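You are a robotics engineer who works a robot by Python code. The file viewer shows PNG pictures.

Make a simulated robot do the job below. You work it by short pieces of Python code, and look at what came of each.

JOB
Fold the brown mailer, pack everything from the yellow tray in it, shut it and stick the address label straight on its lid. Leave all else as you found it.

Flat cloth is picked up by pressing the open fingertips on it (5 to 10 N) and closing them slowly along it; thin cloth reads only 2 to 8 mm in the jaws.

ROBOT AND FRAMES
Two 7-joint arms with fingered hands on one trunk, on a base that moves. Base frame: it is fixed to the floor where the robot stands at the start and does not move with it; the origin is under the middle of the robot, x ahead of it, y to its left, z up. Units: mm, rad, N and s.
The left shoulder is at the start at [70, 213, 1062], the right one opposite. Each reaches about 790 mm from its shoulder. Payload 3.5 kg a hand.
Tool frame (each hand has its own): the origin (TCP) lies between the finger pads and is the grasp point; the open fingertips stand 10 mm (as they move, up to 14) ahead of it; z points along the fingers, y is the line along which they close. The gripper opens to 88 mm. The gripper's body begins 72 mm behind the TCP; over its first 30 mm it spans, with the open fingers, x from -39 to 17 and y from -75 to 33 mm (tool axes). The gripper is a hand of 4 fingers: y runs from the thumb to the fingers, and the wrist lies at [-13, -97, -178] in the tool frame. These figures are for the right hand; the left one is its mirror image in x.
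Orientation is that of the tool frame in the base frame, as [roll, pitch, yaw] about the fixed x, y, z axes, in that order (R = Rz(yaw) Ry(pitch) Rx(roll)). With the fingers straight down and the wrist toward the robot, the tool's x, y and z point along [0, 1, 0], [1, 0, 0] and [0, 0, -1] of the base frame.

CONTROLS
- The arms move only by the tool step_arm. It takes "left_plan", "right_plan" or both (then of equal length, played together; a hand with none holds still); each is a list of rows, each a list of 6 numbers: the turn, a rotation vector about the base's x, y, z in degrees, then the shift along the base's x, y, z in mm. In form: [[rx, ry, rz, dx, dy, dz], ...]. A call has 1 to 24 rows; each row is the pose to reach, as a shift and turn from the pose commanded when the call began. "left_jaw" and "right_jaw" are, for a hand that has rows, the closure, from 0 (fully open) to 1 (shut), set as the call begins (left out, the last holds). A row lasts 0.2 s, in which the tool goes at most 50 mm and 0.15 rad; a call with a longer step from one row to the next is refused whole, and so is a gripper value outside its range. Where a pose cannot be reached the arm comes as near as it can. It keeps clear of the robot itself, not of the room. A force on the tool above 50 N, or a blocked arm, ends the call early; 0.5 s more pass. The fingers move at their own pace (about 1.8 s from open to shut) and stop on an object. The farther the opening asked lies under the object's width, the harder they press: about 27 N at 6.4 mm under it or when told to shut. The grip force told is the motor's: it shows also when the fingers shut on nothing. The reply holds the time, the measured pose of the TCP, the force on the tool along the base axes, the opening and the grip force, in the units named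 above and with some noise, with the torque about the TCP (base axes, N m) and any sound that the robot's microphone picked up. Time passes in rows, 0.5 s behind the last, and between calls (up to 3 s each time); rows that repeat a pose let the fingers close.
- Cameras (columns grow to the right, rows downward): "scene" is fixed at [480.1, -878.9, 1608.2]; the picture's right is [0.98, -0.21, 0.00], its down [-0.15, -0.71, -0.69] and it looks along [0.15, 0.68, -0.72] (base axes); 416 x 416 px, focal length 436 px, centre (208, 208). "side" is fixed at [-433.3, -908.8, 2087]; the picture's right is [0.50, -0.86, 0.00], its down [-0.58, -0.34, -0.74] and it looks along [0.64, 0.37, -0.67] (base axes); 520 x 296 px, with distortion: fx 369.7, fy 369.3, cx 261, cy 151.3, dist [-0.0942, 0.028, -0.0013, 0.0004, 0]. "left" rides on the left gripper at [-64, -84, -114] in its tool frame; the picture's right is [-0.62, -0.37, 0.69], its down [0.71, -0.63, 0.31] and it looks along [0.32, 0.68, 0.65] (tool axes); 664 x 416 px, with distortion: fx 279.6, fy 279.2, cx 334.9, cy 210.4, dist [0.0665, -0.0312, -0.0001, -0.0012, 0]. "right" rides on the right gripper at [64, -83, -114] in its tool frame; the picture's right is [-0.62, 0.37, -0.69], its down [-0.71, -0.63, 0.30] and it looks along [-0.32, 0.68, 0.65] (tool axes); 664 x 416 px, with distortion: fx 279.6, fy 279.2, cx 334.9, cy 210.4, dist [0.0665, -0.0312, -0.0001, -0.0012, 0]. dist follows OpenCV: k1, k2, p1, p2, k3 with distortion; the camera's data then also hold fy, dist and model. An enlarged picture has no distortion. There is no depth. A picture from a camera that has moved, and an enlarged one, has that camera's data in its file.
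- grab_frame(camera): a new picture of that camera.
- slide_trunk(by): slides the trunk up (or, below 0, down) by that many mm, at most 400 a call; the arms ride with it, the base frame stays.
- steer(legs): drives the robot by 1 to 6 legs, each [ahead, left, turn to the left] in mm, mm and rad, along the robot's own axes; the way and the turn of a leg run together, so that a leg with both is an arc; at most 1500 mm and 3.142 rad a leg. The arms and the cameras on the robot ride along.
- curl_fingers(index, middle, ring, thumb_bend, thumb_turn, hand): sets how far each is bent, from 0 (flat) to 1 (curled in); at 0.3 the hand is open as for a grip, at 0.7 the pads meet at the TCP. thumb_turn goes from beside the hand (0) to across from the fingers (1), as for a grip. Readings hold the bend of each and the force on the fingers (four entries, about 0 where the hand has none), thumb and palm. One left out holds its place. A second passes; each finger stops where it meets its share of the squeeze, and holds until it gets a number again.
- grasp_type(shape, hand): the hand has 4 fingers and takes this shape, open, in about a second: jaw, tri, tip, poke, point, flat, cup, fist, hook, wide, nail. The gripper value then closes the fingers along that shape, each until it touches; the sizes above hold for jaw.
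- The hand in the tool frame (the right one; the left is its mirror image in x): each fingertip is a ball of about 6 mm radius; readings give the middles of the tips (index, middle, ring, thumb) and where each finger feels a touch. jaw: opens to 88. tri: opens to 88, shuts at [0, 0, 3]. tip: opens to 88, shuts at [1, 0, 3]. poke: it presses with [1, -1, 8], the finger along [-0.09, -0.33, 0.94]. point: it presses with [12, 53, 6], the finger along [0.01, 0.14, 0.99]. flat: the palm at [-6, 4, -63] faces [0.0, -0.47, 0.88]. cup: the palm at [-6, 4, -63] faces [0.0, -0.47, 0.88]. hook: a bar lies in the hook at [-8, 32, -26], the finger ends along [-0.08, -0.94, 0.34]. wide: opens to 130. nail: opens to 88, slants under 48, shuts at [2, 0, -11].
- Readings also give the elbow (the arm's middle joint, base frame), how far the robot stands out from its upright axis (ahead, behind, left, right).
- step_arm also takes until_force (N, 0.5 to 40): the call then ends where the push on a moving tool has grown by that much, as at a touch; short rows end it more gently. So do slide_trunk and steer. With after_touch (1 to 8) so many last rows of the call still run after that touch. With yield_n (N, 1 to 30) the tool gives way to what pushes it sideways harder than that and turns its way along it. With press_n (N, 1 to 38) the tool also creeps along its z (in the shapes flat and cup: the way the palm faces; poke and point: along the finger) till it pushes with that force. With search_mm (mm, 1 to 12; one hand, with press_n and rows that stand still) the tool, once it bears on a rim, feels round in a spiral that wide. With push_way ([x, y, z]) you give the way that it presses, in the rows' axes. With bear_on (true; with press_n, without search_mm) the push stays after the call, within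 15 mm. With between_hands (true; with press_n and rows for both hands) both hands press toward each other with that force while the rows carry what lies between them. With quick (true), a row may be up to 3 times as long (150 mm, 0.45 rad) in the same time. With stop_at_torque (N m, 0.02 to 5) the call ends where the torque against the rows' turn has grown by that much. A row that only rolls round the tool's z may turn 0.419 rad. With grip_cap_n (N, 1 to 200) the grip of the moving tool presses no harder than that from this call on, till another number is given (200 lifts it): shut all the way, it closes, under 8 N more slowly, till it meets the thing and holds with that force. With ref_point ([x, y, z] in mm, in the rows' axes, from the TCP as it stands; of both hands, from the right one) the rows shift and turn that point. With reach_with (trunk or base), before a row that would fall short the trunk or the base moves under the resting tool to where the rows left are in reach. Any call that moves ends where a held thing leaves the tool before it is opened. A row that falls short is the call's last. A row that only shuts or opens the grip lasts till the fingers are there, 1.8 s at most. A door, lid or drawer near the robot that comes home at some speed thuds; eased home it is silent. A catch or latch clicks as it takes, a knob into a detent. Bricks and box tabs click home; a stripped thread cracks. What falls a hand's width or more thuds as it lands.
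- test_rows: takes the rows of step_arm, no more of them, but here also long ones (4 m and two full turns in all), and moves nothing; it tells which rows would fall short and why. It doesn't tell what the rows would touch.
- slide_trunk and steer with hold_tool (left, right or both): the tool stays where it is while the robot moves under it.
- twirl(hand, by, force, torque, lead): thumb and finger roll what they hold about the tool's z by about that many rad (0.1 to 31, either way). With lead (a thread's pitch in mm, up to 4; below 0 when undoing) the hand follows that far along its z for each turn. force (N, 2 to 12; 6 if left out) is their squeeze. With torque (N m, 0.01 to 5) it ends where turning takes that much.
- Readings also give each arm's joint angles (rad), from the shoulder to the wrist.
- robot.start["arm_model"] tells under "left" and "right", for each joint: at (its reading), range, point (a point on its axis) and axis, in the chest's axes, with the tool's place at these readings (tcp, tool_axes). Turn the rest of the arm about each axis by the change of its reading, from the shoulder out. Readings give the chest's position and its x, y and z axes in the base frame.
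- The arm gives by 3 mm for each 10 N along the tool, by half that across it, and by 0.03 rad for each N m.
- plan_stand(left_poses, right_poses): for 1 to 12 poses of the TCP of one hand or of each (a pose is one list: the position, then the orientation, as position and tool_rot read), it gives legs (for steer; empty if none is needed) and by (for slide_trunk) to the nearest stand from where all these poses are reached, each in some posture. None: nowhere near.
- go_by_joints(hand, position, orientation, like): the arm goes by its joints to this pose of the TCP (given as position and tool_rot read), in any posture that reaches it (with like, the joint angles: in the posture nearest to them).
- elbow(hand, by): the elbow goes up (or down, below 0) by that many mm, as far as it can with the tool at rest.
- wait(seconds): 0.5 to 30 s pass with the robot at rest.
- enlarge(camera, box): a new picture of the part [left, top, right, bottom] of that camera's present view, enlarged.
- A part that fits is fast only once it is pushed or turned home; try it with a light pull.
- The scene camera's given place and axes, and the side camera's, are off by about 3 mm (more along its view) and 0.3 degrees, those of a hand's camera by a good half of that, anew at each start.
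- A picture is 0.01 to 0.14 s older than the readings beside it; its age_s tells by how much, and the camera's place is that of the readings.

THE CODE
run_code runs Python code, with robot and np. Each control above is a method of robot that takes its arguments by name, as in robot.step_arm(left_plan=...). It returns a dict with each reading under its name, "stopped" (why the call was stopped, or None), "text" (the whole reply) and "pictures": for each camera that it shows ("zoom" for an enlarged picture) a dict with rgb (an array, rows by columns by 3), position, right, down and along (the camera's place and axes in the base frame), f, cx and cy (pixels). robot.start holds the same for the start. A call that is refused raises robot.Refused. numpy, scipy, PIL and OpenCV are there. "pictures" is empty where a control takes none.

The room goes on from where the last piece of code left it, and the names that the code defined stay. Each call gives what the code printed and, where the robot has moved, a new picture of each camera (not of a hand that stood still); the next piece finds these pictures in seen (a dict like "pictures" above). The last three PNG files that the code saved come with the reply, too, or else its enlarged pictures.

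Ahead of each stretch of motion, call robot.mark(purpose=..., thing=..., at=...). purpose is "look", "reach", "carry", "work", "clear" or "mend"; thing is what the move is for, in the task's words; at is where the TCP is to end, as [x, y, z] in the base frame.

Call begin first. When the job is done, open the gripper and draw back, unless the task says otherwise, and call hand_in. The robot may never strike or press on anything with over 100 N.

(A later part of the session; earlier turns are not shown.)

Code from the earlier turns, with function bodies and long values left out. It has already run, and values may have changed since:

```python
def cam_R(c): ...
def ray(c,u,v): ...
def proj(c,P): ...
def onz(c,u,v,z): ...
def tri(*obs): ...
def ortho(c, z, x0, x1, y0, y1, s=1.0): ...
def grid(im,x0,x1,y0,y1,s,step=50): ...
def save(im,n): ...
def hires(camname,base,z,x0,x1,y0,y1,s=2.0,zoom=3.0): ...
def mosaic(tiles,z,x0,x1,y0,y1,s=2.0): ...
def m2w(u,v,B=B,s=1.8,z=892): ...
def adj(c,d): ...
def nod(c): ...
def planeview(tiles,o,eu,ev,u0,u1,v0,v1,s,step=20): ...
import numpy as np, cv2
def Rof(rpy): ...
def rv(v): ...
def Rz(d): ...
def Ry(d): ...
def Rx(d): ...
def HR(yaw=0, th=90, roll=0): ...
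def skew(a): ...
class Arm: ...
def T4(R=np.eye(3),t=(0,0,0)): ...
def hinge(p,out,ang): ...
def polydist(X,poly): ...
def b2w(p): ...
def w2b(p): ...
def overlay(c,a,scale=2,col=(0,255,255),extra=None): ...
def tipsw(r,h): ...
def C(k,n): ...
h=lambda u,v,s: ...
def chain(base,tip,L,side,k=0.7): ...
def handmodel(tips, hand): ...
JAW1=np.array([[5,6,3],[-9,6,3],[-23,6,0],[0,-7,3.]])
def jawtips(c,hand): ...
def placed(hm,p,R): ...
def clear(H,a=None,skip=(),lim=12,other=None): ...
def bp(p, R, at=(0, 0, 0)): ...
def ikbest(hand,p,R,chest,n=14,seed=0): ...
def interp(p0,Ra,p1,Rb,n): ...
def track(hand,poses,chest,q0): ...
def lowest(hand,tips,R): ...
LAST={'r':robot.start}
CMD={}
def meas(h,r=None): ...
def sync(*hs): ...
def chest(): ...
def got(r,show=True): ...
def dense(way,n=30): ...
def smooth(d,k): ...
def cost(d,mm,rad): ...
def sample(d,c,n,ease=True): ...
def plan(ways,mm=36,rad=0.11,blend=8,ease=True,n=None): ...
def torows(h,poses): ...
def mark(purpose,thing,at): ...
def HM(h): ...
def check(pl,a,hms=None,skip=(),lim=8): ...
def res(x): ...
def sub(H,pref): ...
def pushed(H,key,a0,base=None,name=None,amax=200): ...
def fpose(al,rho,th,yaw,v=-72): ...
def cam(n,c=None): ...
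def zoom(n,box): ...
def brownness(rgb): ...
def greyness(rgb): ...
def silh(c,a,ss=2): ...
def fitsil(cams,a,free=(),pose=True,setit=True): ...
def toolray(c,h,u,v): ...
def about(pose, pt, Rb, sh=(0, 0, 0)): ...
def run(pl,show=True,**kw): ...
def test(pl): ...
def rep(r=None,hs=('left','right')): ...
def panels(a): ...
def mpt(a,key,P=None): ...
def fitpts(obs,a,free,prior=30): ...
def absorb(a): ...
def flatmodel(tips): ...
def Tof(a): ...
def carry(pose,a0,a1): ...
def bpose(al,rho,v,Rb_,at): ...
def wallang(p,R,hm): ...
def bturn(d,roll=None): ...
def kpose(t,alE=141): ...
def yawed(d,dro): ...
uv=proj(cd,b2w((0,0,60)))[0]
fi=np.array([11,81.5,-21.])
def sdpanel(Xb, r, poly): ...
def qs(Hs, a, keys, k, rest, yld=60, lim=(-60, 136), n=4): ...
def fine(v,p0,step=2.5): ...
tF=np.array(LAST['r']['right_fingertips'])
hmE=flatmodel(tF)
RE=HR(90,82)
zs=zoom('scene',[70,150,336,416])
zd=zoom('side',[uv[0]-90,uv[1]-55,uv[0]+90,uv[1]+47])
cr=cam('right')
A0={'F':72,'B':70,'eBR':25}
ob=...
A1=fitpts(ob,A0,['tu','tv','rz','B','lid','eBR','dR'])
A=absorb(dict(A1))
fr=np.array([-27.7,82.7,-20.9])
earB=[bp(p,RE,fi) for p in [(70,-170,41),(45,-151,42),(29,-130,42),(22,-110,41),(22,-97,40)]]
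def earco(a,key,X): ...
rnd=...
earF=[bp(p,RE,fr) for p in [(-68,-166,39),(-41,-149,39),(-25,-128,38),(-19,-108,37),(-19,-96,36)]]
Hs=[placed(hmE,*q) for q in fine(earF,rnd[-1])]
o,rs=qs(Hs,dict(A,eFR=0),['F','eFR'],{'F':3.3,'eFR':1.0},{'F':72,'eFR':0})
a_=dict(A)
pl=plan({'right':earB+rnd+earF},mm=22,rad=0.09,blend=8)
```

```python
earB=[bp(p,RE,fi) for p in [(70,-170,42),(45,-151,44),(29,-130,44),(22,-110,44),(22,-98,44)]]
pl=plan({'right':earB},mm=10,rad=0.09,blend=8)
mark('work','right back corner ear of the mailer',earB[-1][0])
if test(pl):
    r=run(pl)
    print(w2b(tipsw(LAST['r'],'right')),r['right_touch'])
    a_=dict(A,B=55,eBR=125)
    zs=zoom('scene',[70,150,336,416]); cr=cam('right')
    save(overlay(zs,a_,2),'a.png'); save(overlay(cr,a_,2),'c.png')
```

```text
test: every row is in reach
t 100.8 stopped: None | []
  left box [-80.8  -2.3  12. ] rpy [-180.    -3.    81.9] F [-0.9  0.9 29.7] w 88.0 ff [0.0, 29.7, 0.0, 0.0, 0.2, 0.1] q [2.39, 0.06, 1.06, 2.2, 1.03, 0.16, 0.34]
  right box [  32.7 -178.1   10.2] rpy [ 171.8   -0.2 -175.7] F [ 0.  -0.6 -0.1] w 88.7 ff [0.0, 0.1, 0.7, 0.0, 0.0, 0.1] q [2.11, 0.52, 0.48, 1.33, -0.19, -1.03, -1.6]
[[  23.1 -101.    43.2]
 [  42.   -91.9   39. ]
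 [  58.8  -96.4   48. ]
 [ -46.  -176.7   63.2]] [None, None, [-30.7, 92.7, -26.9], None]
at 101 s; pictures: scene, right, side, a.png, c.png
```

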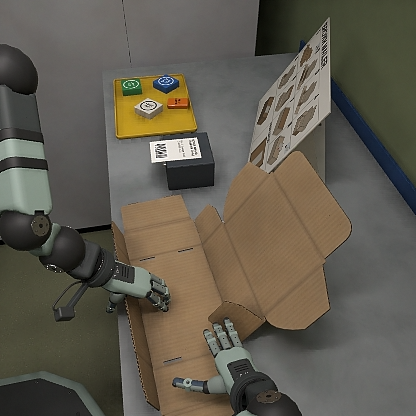

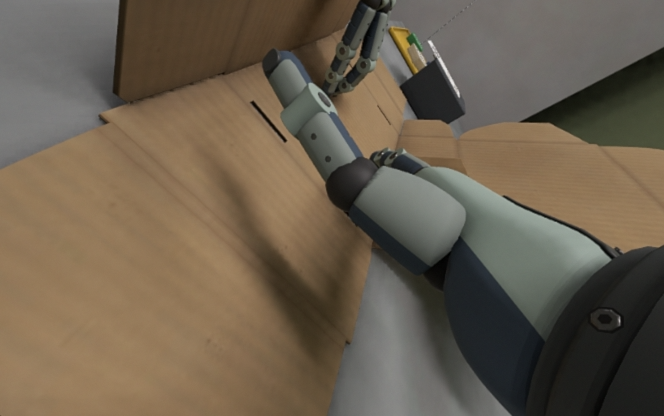

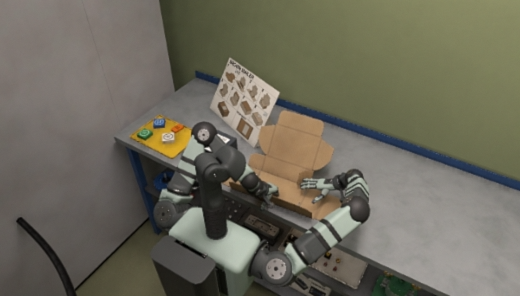

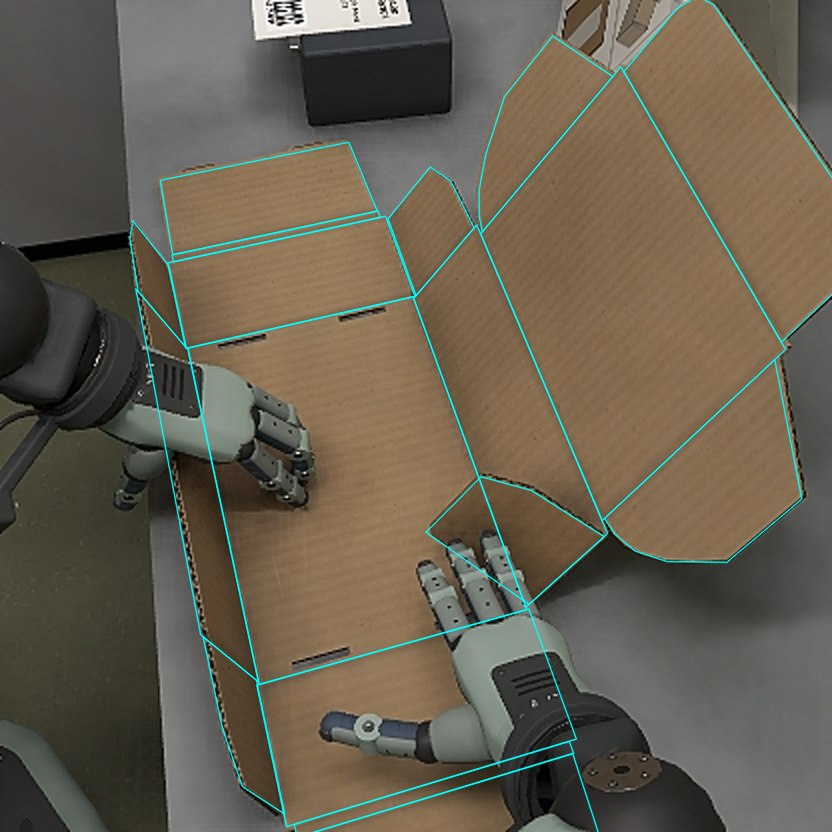

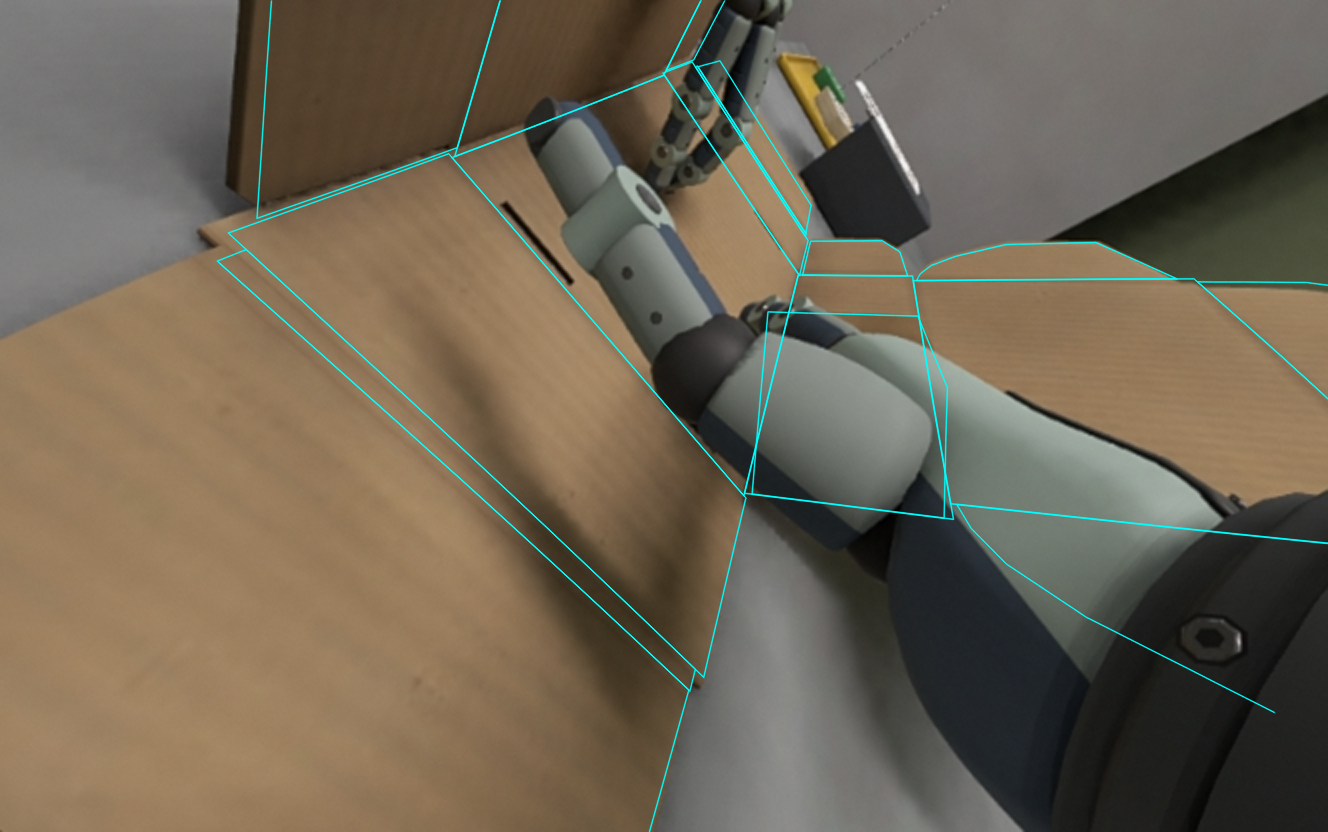

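```python
rnd=[bp(p,RE,fi) for p in [(20,-140,44),(-15,-186,46)]]+[bp(p,RE,fr) for p in [(-60,-214,46),(-106,-210,44),(-106,-174,42)]]
earF=[bp(p,RE,fr) for p in [(-68,-166,40),(-41,-149,40),(-25,-128,40),(-19,-108,39),(-19,-96,39)]]
pl=plan({'right':rnd},mm=26,rad=0.09,blend=8)
for q in pl['right']: print(w2b(q[0]+q[1]@fr).round(0), clear(placed(hmE,*q),dict(A,eBR=65),(),8,placed(HM('left'),*meas('left'))))
mark('reach','right front corner ear of the mailer',rnd[-1][0])
if test(pl):
    r=run(pl,show=False)
    if r['ok']:
        pl=plan({'right':earF},mm=12,rad=0.09,blend=8)
        mark('work','right front corner ear of the mailer',earF[-1][0])
        r=run(pl)
    print(w2b(tipsw(LAST['r'],'right')),r['right_touch'])
    a_=dict(A,F=65,eFR=126,eBR=65)
    zs=zoom('scene',[70,150,336,416]); cr=cam('right')
    save(overlay(zs,a_,2),'a.png'); save(overlay(cr,a_,2),'c.png')
```

```text
[  60. -115.   44.] {'eBR': ('middle1', -7.2)}
[  58. -135.   44.] {'eBR': ('middle2', -7.2)}
[  46. -155.   45.] {'eBR': ('middle3', -5.1)}
[  30. -176.   46.] {}
[   5. -191.   46.] {}
[ -23. -201.   46.] {}
[ -50. -210.   46.] {}
[ -77. -213.   45.] {}
[-100. -210.   44.] {}
[-106. -192.   43.] {'eFR': ('ring3', 7.6)}
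[-106. -174.   42.] {'eFR': ('ring2', 4.2)}
test: every row is in reach
t 106.8 stopped: None | []
  left box [-80.7  -2.4  11.8] rpy [-179.9   -3.1   81.9] F [-0.3  1.  28.5] w 88.0 ff [0.1, 28.5, 0.0, 0.0, 0.5, 0.1] q [2.39, 0.06, 1.07, 2.2, 1.03, 0.16, 0.34]
  right box [ -45.  -175.8    3.7] rpy [ 171.8   -0.2 -175.8] F [ 1.2 -0.9 -0.6] w 89.1 ff [1.1, 0.0, 0.0, 0.0, 0.0, 0.1] q [2.34, 0.61, 0.32, 1.74, -0.18, -0.83, -1.68]
[[ -54.5  -98.6   36.7]
 [ -34.8  -89.    31.6]
 [ -17.9  -97.3   33.4]
 [-123.7 -174.2   56.6]] [[13.6, 86.9, -19.8], None, None, None]
at 107 s; pictures: scene, right, side, a.png, c.png
```

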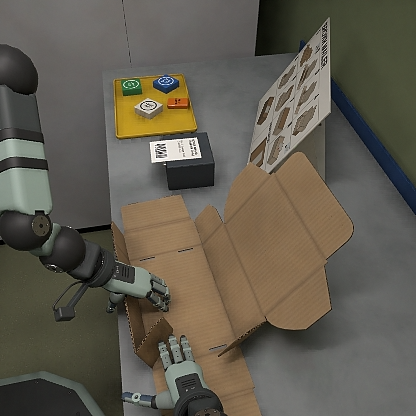

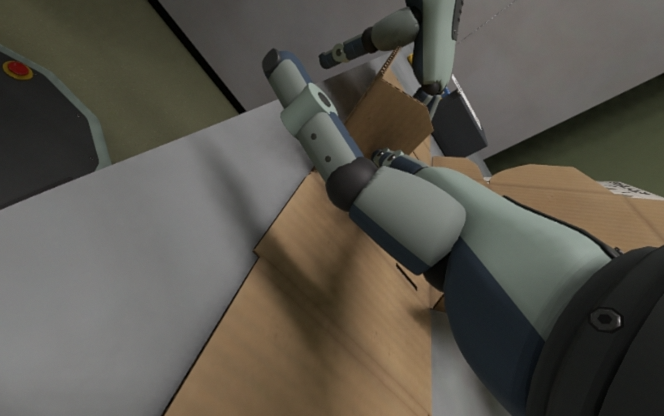

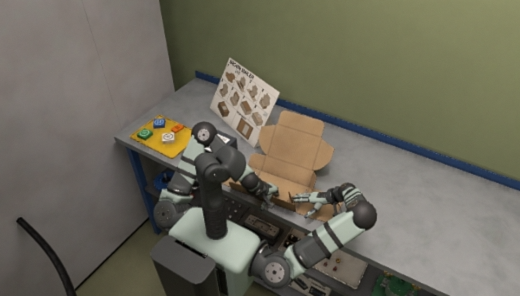

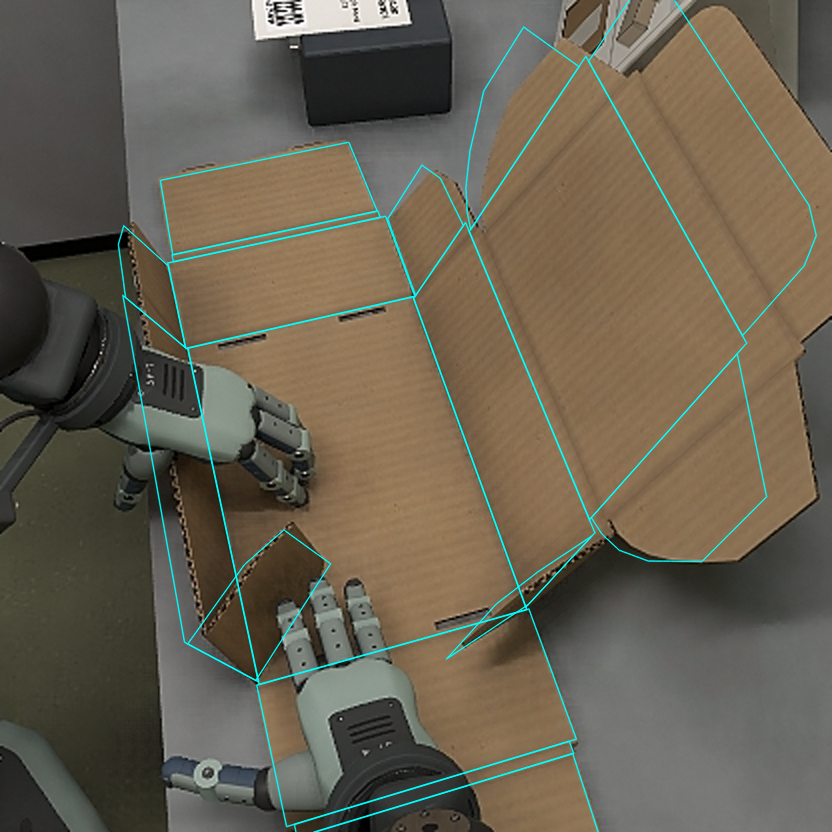

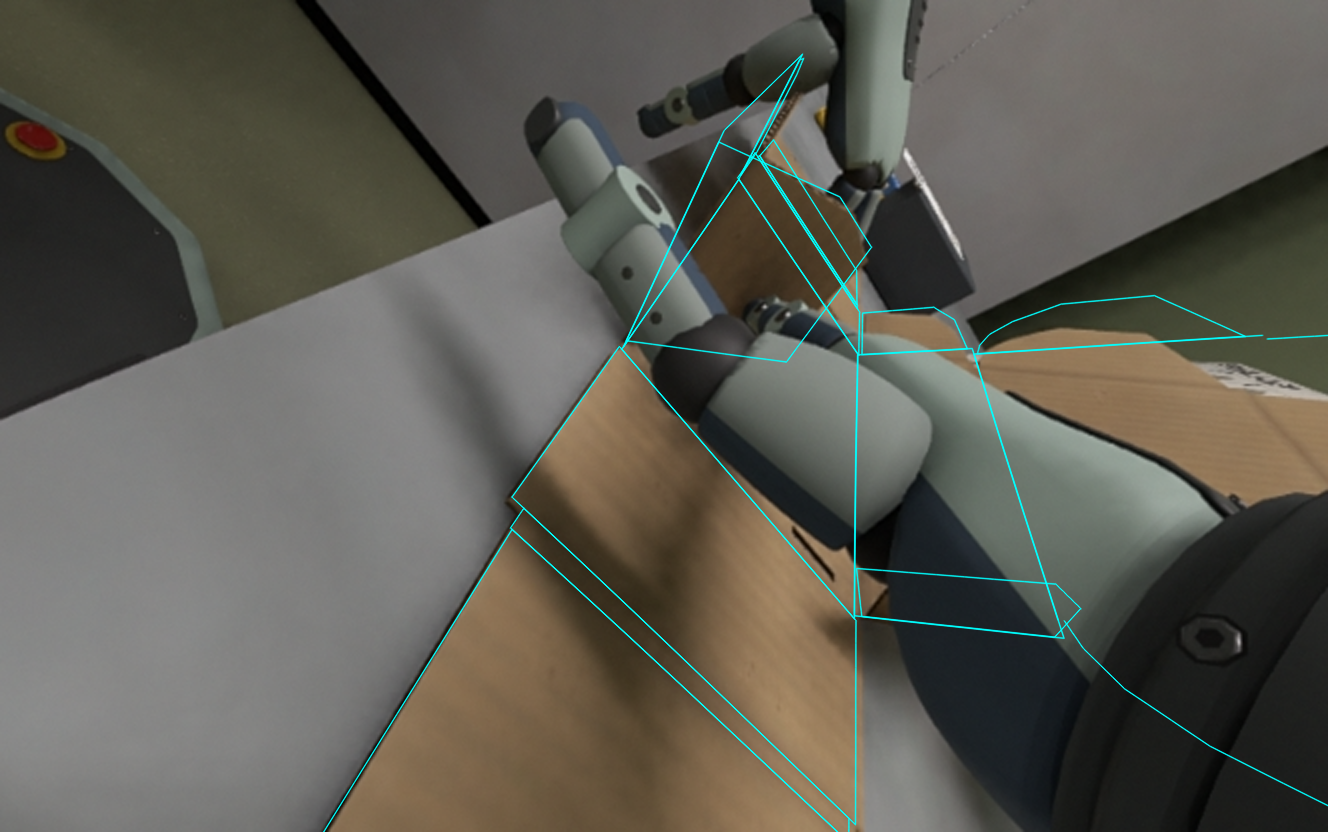

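```python
A.update(B=53,eBR=64,eFR=66,F=72)
RU=HR(90,74); fm=np.array([-8.9,89.6,-17.1])
wR=[bp((-25,-170,42),RE,fm),bp((-10,-285,30),HR(90,78),fm),bp((-4,-300,9),RU,fm)]
plR=plan({'right':wR},mm=30,rad=0.09,blend=8)
for q in plR['right']: print(w2b(q[0]+q[1]@fm).round(0), clear(placed(hmE,*q),A,(),8))
test(plR)
pinL=bp((-91,0,46),HR(-2,90))
old=CMD['left']; print(w2b(old[0]), w2b(meas('left')[0]))
plL=plan({'left':[pinL]},mm=14,rad=0.07); test(plL)
tl=about(pinL,(0,117,0),Rx(-8),(0,0,3)); print(w2b(tl[0])); test({'left':[pinL,tl]})
print(clear(placed(handmodel(JAW1*[-1,1,1],'left'),*pinL),A,(),10))
```

```text
[ -34. -110.   38.] {'eFR': ('middle1', -7.8)}
[ -30. -135.   40.] {'eFR': ('middle3', -6.3)}
[ -26. -166.   41.] {}
[ -21. -200.   39.] {}
[ -17. -235.   35.] {}
[ -12. -265.   32.] {}
[  -8. -289.   24.] {}
[  -4. -300.    9.] {'table': ('middle3', 5.5)}
test: every row is in reach
[-82.   -0.5  13.8] [-80.7  -2.4  11.8]
test: every row is in reach
[-91.    7.5  64.8]
test: every row is in reach
{'F': ('thumb2', -2.8)}
at 107 s; pictures: scene, side
```

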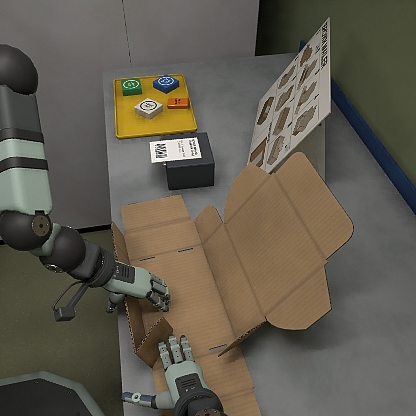

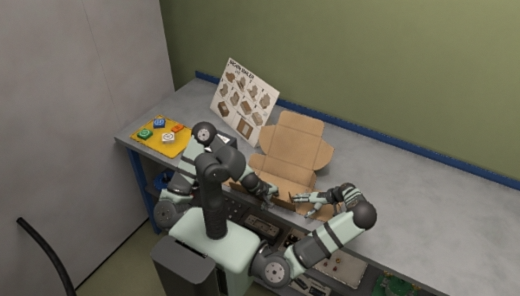

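```python
wR=[bp((-25,-170,44),RE,fm),bp((-10,-285,32),HR(90,78),fm),bp((-4,-304,13),RU,fm)]
plR=plan({'right':wR},mm=30,rad=0.09,blend=8)
mark('reach','right side panel of the mailer',wR[-1][0])
r=run(plR)
print(w2b(tipsw(LAST['r'],'right')), w2b(CMD['right'][0]))
a_=dict(A)
zs=zoom('scene',[70,150,336,416]); cr=cam('right')
save(overlay(zs,a_,2),'a.png'); save(overlay(cr,a_,2),'c.png')
```

```text
t 109.0 stopped: None | []
  left box [-80.9  -2.7  11.6] rpy [-179.9   -3.1   81.8] F [ 0.2  1.  27.3] w 87.6 ff [0.1, 27.8, 0.0, 0.0, 0.4, 0.0] q [2.39, 0.06, 1.06, 2.2, 1.03, 0.16, 0.34]
  right box [ -13.2 -385.7  -30.7] rpy [ 163.9    0.  -175.3] F [-0.4  0.9  0.1] w 88.7 ff [0.0, 0.1, 0.0, 0.0, 0.0, 0.0] q [1.84, 0.86, 0.54, 0.88, -0.3, -1.54, -1.84]
[[ -23.4 -313.9   12.6]
 [  -5.1 -305.4   10.7]
 [  13.2 -313.    11.3]
 [ -92.  -392.    21.7]] [ -12.9 -385.4  -28.1]
at 109 s; pictures: scene, right, side, a.png, c.png
```

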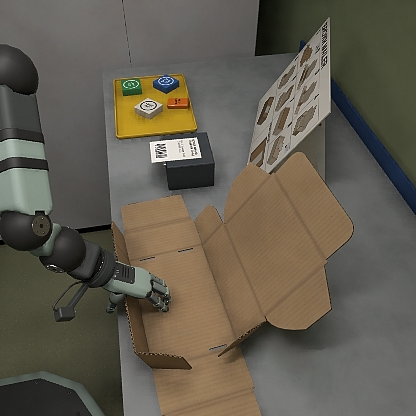

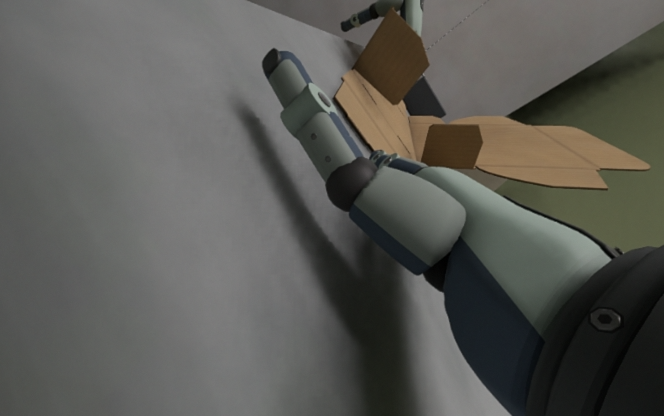

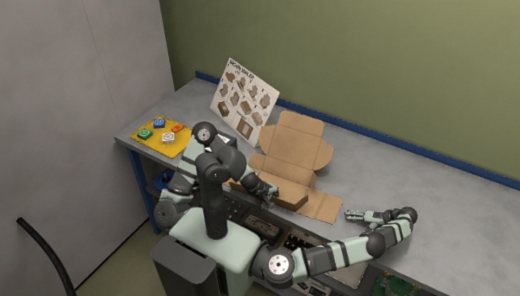

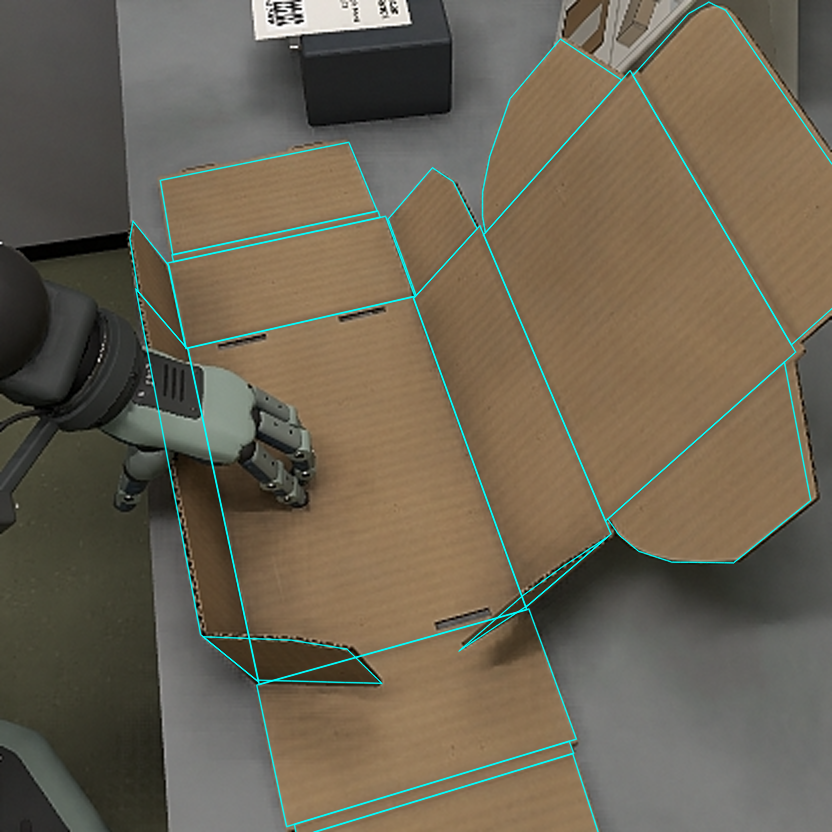

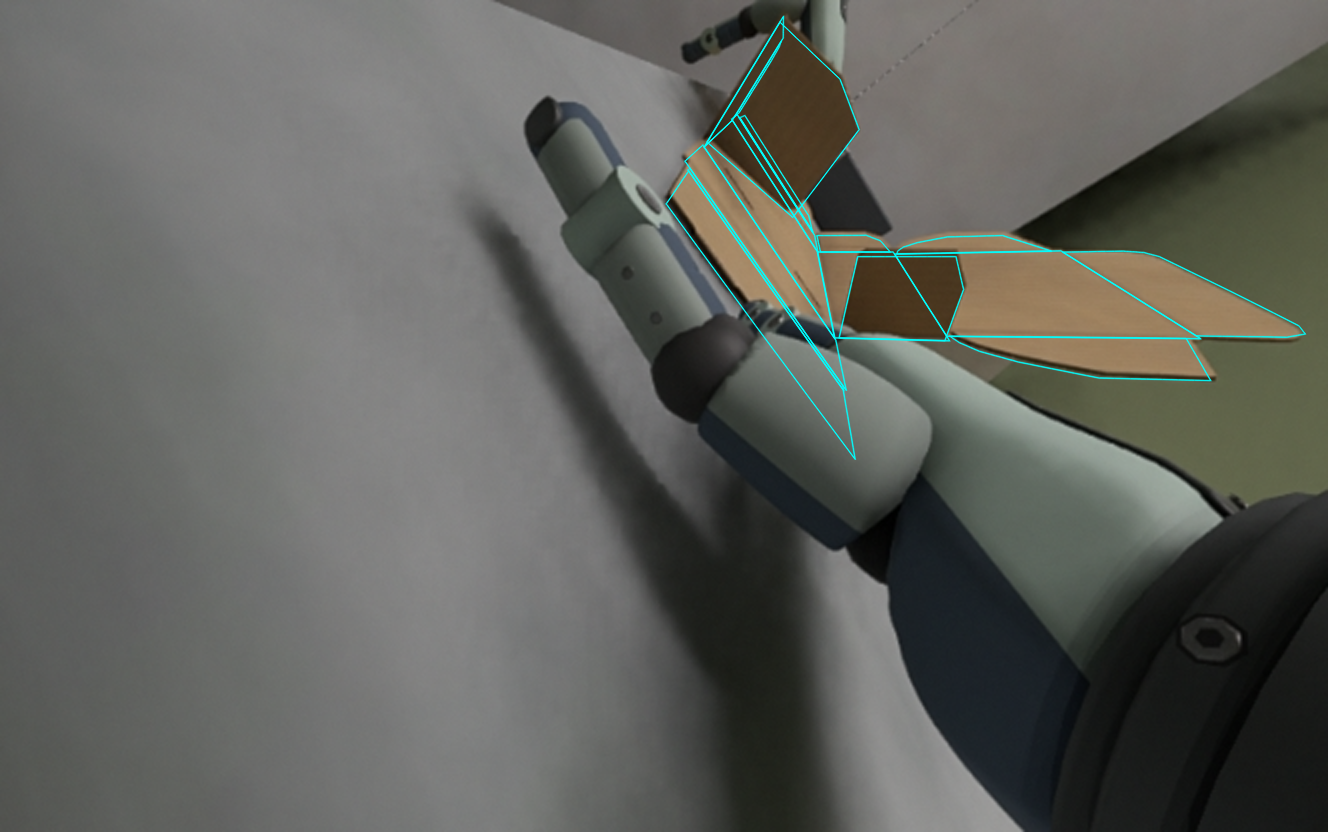

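```python
A.update(B=52.5,eBR=62)
sync('left')
pinL=bp((-91,0,46),HR(-2,90))
up=bp((-83,-2,34),HR(-9,93,2)); tg=(pinL[0]+[0,0,9],pinL[1])
plL=plan({'left':[up,tg]},mm=14,rad=0.07)
mark('reach','front wall of the mailer',pinL[0])
if test(plL):
    r=run(plL); sync('left')
    print(w2b(tipsw(r,'left')))
    zs=zoom('scene',[70,150,336,416]); cl=cam('left')
    save(overlay(zs,A,2),'a.png'); save(overlay(cl,A,2),'c.png')
```

```text
test: every row is in reach
t 110.5 stopped: None | []
  left box [-92.7   3.8  40.4] rpy [-176.3   -0.1   92. ] F [ 0.2 -0.9 -0.2] w 87.6 ff [0.0, 0.0, 0.0, 0.0, 0.0, 0.1] q [2.48, 0.1, 1.13, 2.21, 1.08, -0.04, 0.51]
  right box [ -10.1 -385.8  -32. ] rpy [ 164.1   -0.1 -175.6] F [-0.1  0.1 -0.3] w 88.7 ff [0.1, 0.1, 0.0, 0.0, 0.0, 0.0] q [1.85, 0.86, 0.53, 0.88, -0.3, -1.54, -1.84]
[[ -42.6   -3.    35.1]
 [ -42.7   10.8   34.3]
 [ -41.5   24.8   37.4]
 [-143.1    5.2   42.8]]
at 111 s; pictures: scene, left, side, a.png, c.png
```

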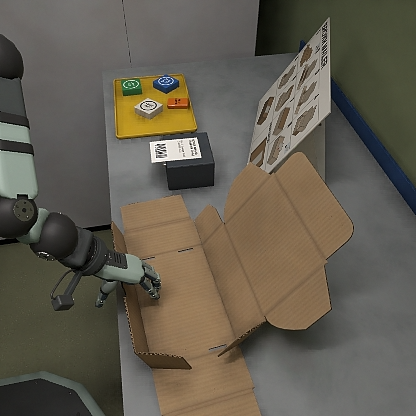

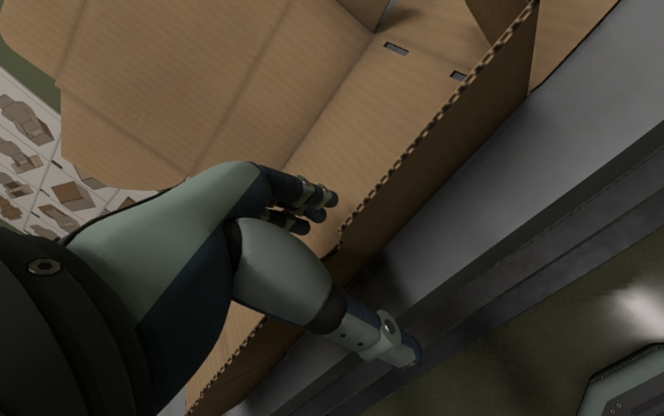

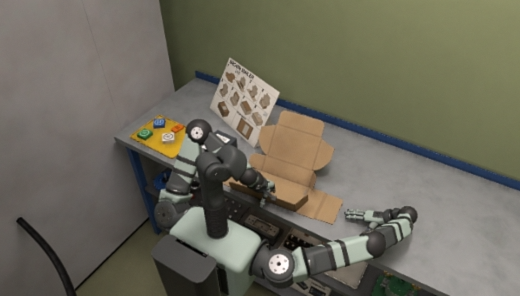

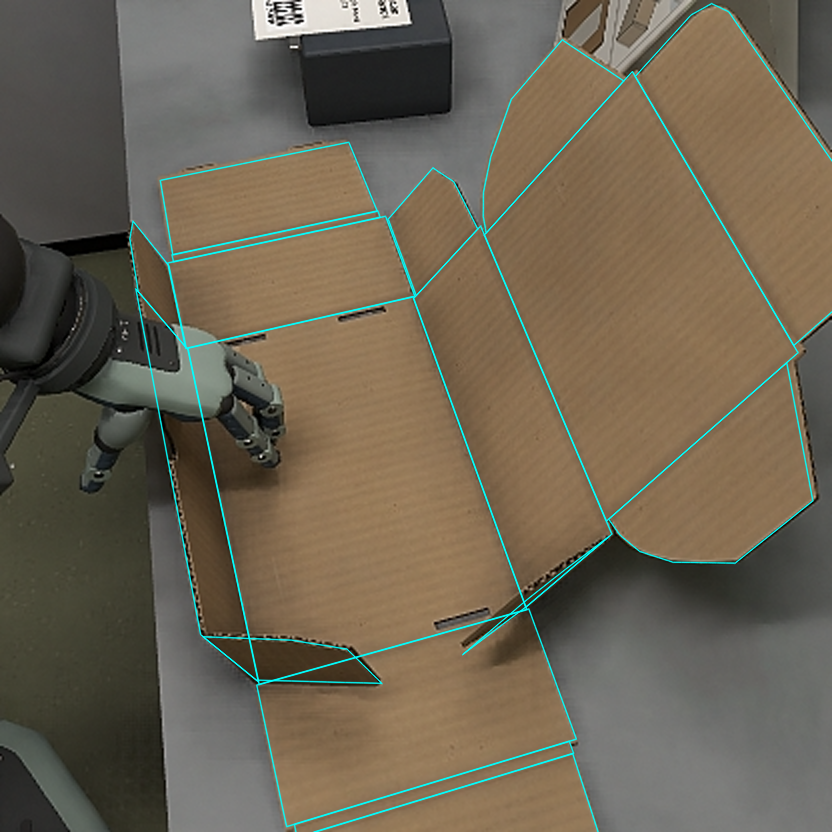

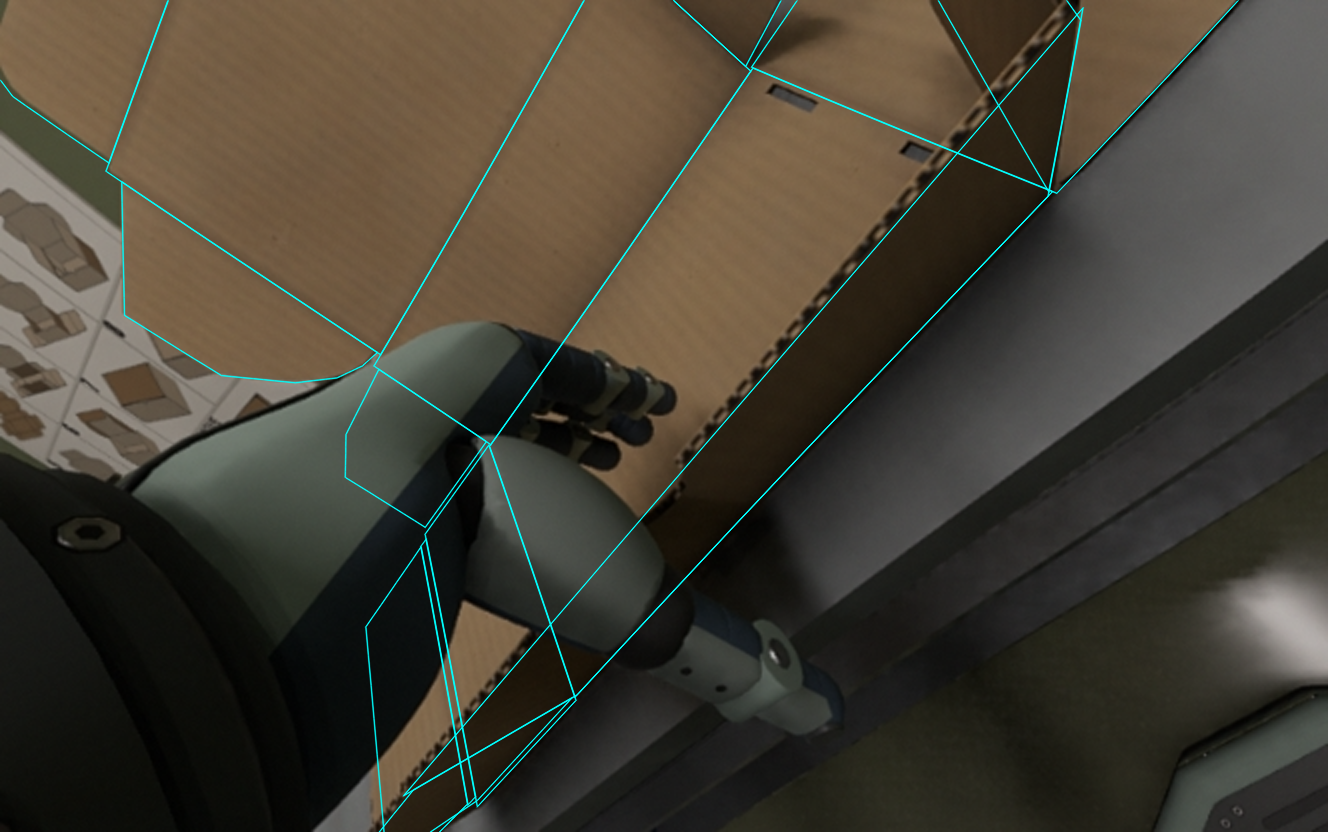

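```python
pinL=bp((-88,0,43),HR(-2,91))
v=plan({'left':[pinL]},n=4)['left']; plL={'left':v+[pinL]*5}
mark('reach','front wall of the mailer',pinL[0])
r=run(plL,left_jaw=1.0)
print(r['left_grasp_force'],r['left_touch'])
if r['ok']:
    tl=about(pinL,(0,117,0),Rx(-8),(0,0,3))
    plL=plan({'left':[tl]},n=5)
    mark('work','mailer, tilted to free the right side panel',tl[0])
    if test(plL): r=run(plL)
zs=zoom('scene',[70,150,336,416]); cr=cam('right'); zd=zoom('side',[uv[0]-90,uv[1]-55,uv[0]+90,uv[1]+47])
a_=dict(A,rx=-7,tw=15)
save(overlay(zs,a_,2),'a.png'); save(overlay(cr,a_,2),'c.png'); save(overlay(zd,a_,2),'b.png')
```

```text
t 112.8 stopped: None | []
  left box [-90.3   0.6  43.9] rpy [-178.8   -0.1   92.1] F [1.  0.  0.4] w 28.3 ff [0.1, 0.0, 0.0, 0.0, 0.0, 0.0] q [2.48, 0.07, 1.14, 2.21, 1.09, -0.01, 0.54]
  right box [ -10.5 -385.9  -32.3] rpy [ 164.1   -0.1 -175.6] F [-0.2  0.6 -1.3] w 88.2 ff [0.1, 0.1, 0.0, 0.1, 0.0, 0.0] q [1.85, 0.86, 0.53, 0.89, -0.3, -1.53, -1.84]
Traceback (most recent call last):
  File "code99", line 5, in <module>
    print(r['left_grasp_force'],r['left_touch'])
                                ~^^^^^^^^^^^^^^
KeyError: 'left_touch'
at 113 s; pictures: scene, left, side
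```

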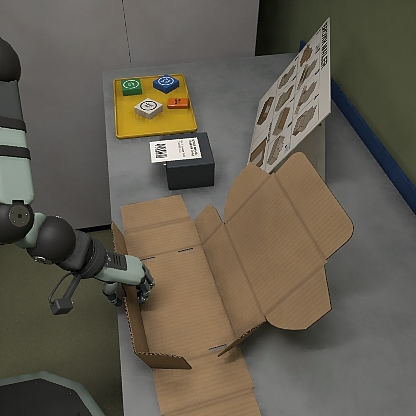

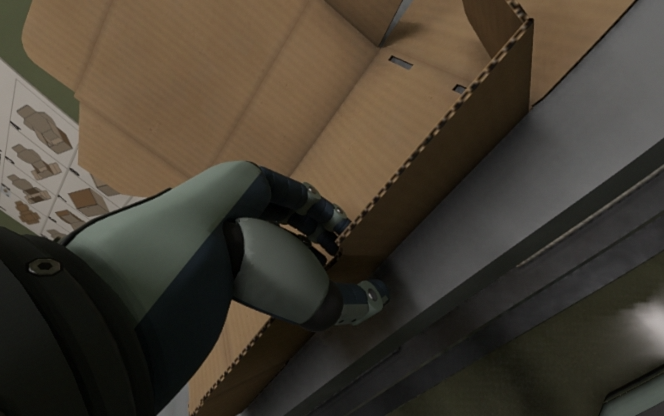

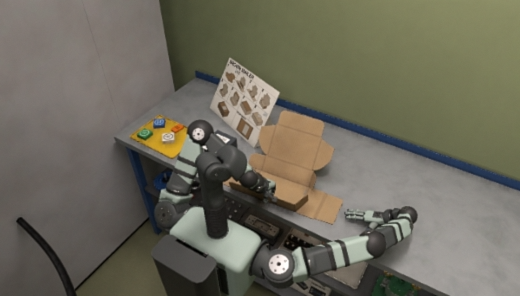

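```python
r=got(robot.step_arm(left_plan=[[0]*6],left_jaw=1.0))
print(r['left_grasp_force'],r.get('left_touch'))
if r['left_grasp_force']>10 and r['left_gripper_width']<8:
    tl=about(pinL,(0,117,0),Rx(-8),(0,0,3))
    plL=plan({'left':[tl]},n=5)
    mark('work','mailer, tilted to free the right side panel',tl[0])
    if test(plL): r=run(plL)
zs=zoom('scene',[70,150,336,416]); cr=cam('right'); zd=zoom('side',[uv[0]-90,uv[1]-55,uv[0]+90,uv[1]+47])
a_=dict(A,rx=-7,tw=15)
save(overlay(zs,a_,2),'a.png'); save(overlay(cr,a_,2),'c.png'); save(overlay(zd,a_,2),'b.png')
```

```text
t 114.3 stopped: None | []
  left box [-90.    0.4  44.3] rpy [-178.9   -0.1   91.8] F [ 0.7 -0.7  1.3] w 0.3 ff [15.0, 5.7, 5.2, 0.1, 25.1, 0.0] q [2.49, 0.07, 1.14, 2.21, 1.09, -0.01, 0.53]
  right box [ -10.5 -385.9  -32.3] rpy [ 164.1   -0.1 -175.6] F [-0.3 -0.3 -0.6] w 88.2 ff [0.1, 0.1, 0.0, 0.0, 0.0, 0.0] q [1.85, 0.86, 0.53, 0.89, -0.3, -1.53, -1.84]
26.8 [[-4.7, 0.0, 4.1], [11.0, -2.1, 4.0], [24.0, -2.6, 0.8], [-0.5, -4.3, 0.9]]
test: every row is in reach
t 115.7 stopped: None | []
  left box [-89.3   6.5  61.8] rpy [-179.     7.8   91.5] F [-0.4  0.1  0.4] w 0.3 ff [15.2, 5.3, 4.4, 0.0, 24.7, 0.1] q [2.5, 0.23, 1.14, 2.29, 1.03, 0.05, 0.53]
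  right box [ -10.6 -385.7  -32.3] rpy [ 164.1   -0.1 -175.6] F [ 0.4 -0.1 -0.4] w 88.2 ff [0.1, 0.0, 0.1, 0.1, 0.0, 0.0] q [1.85, 0.86, 0.53, 0.89, -0.3, -1.54, -1.84]
at 116 s; pictures: scene, left, side, a.png, c.png, b.png
```

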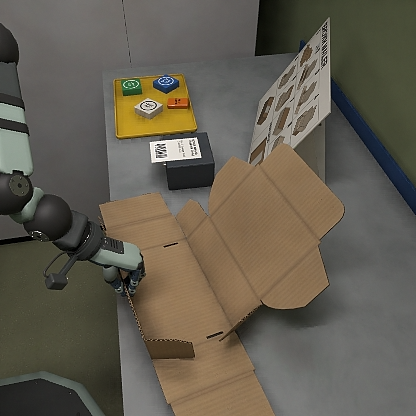

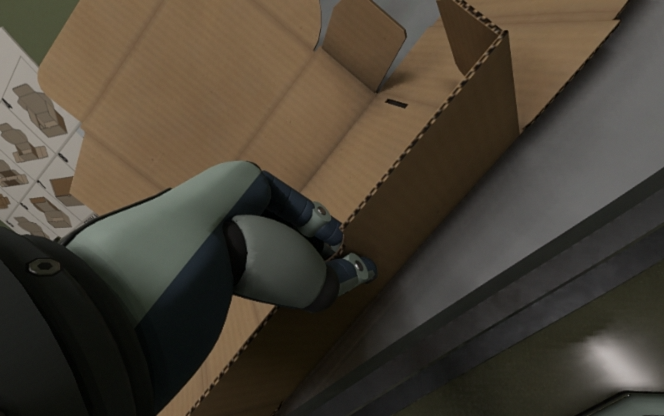

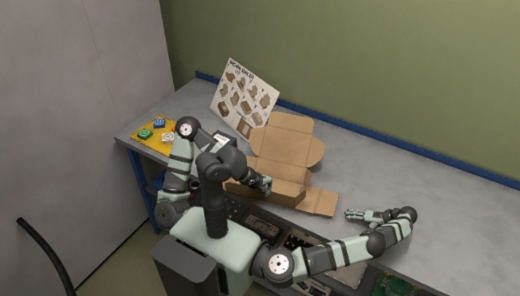

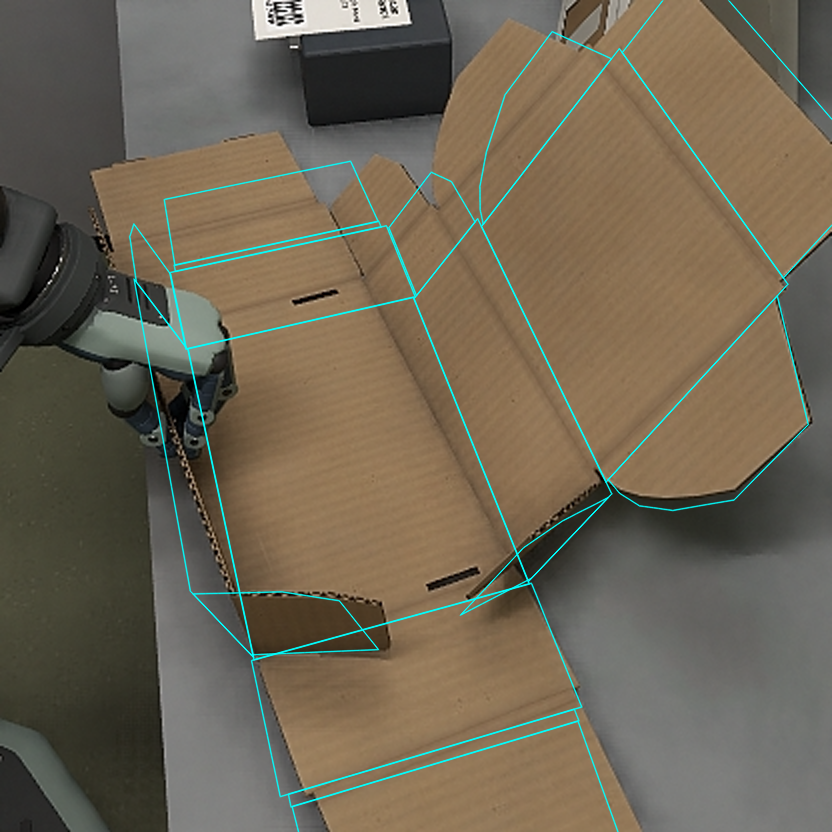

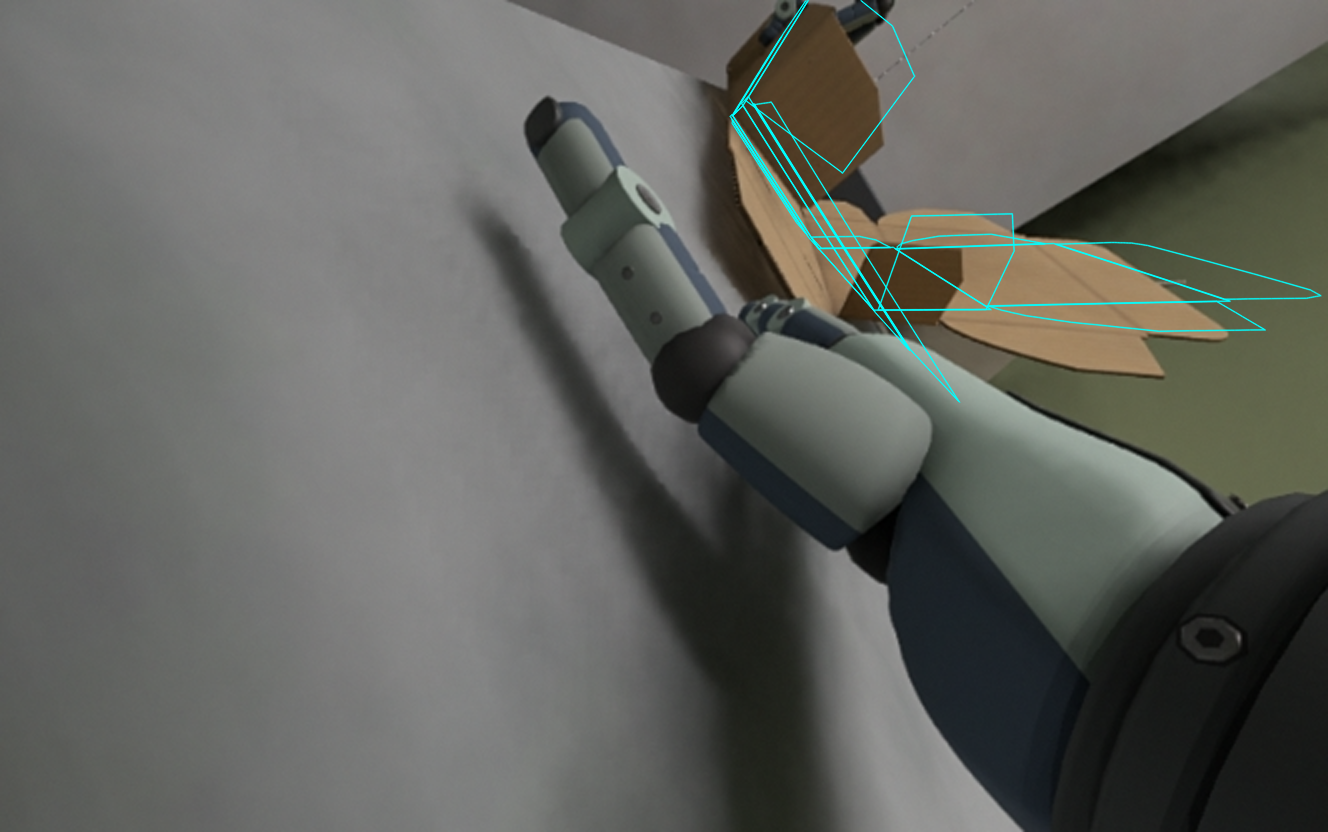

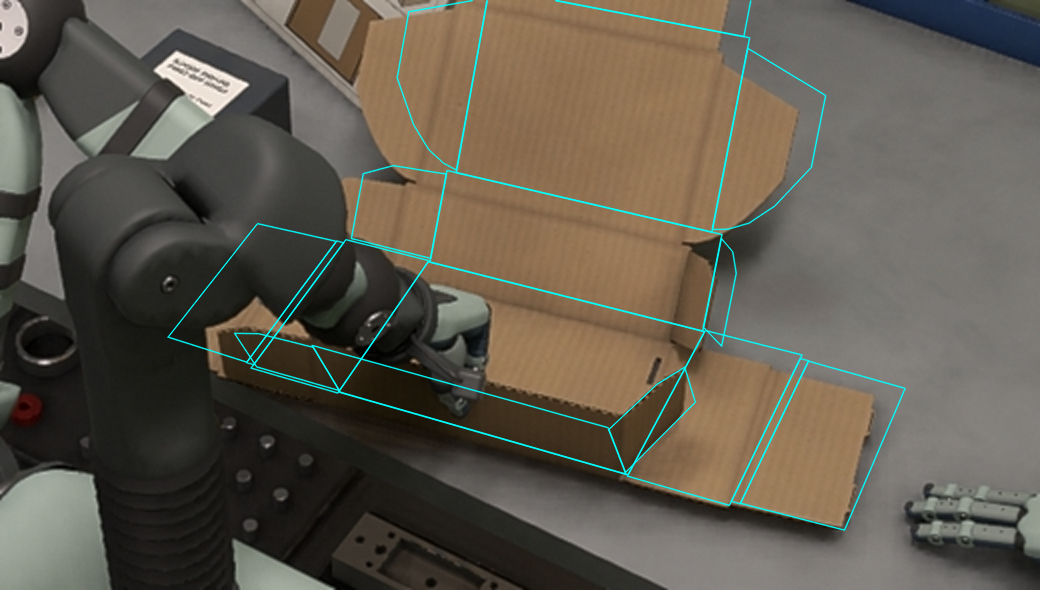

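```python
cl=cam('left')
ob=[(zs,2,(810,422),('dR',5)),(zs,2,(737,490),('dR',4)),(zs,2,(510,19),('dL',5)),(zs,2,(376,155),('eBL',2)),(zs,2,(453,578),'RB'),(zs,2,(316,296),'LB'),
    (zs,2,(90,172),('IL',3)),(zs,2,(278,132),('IL',2)),(zs,2,(578,686),('SR',2)),(zs,2,(305,795),('SR',3)),(zs,2,(390,648),('eFR',1)),(zs,2,(381,603),('eFR',2)),(zs,2,(235,595),('F',3)),(zs,2,(468,598),('eBR',1)),
    (zd,2,(798,110),('dR',5)),(zd,2,(654,371),'RB'),(zd,2,(872,394),('IR',2)),(zd,2,(842,524),('IR',3)),(zd,2,(617,415),('F',3)),(zd,2,(369,22),('dL',5)),
    (cr,2,(1163,376),('dR',5)),(cr,2,(733,146),('IR',3)),(cl,1,(397,103),'RB'),(cl,1,(508,30),('F',3)),(cl,1,(619,20),('SR',3))]
A2=fitpts(ob,dict(A,rx=-4,tw=10,rz=7),['tu','tv','tw','rx','ry','rz','B','F','SL','SR','eFR','eBR'])
P=panels(A2); print(P['IR'],P['IL'],P['base'])
save(overlay(zs,A2,2),'a.png'); save(overlay(cr,A2,2),'c.png'); save(overlay(zd,A2,2),'b.png')
```

```text
{'tu': -13.3, 'tv': 14.4, 'tw': 10.1, 'rx': -0.8, 'ry': 5.2, 'rz': 7.2, 'B': 51.2, 'F': 80.3, 'SL': 1.7, 'SR': 0.5, 'eFR': 66.7, 'eBR': 64.4}
res mm [0.3, 1.4, 1.6, 1.5, 0.2, 0.6, 0.9, 1.0, 1.9, 1.4, 0.4, 0.2, 2.0, 1.7, 1.0, 0.9, 1.4, 2.4, 3.7, 1.5, 2.8, 23.2, 2.2, 0.7, 0.8]
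[[ -60.7 -192.9   19.1]
 [  84.6 -174.5    5.7]
 [  91.4 -247.7    7.6]
 [ -48.9 -265.4   20.5]] [[-111.1  203.3   15.2]
 [  34.2  221.6    1.9]
 [  22.6  294.3    3.3]
 [-117.7  276.5   16.2]] [[ -74.4 -111.4   17.5]
 [  77.2  -92.3    3.6]
 [  47.5  140.2    0.3]
 [-104.   121.    14.2]]
at 116 s; pictures: a.png, c.png, b.png
```

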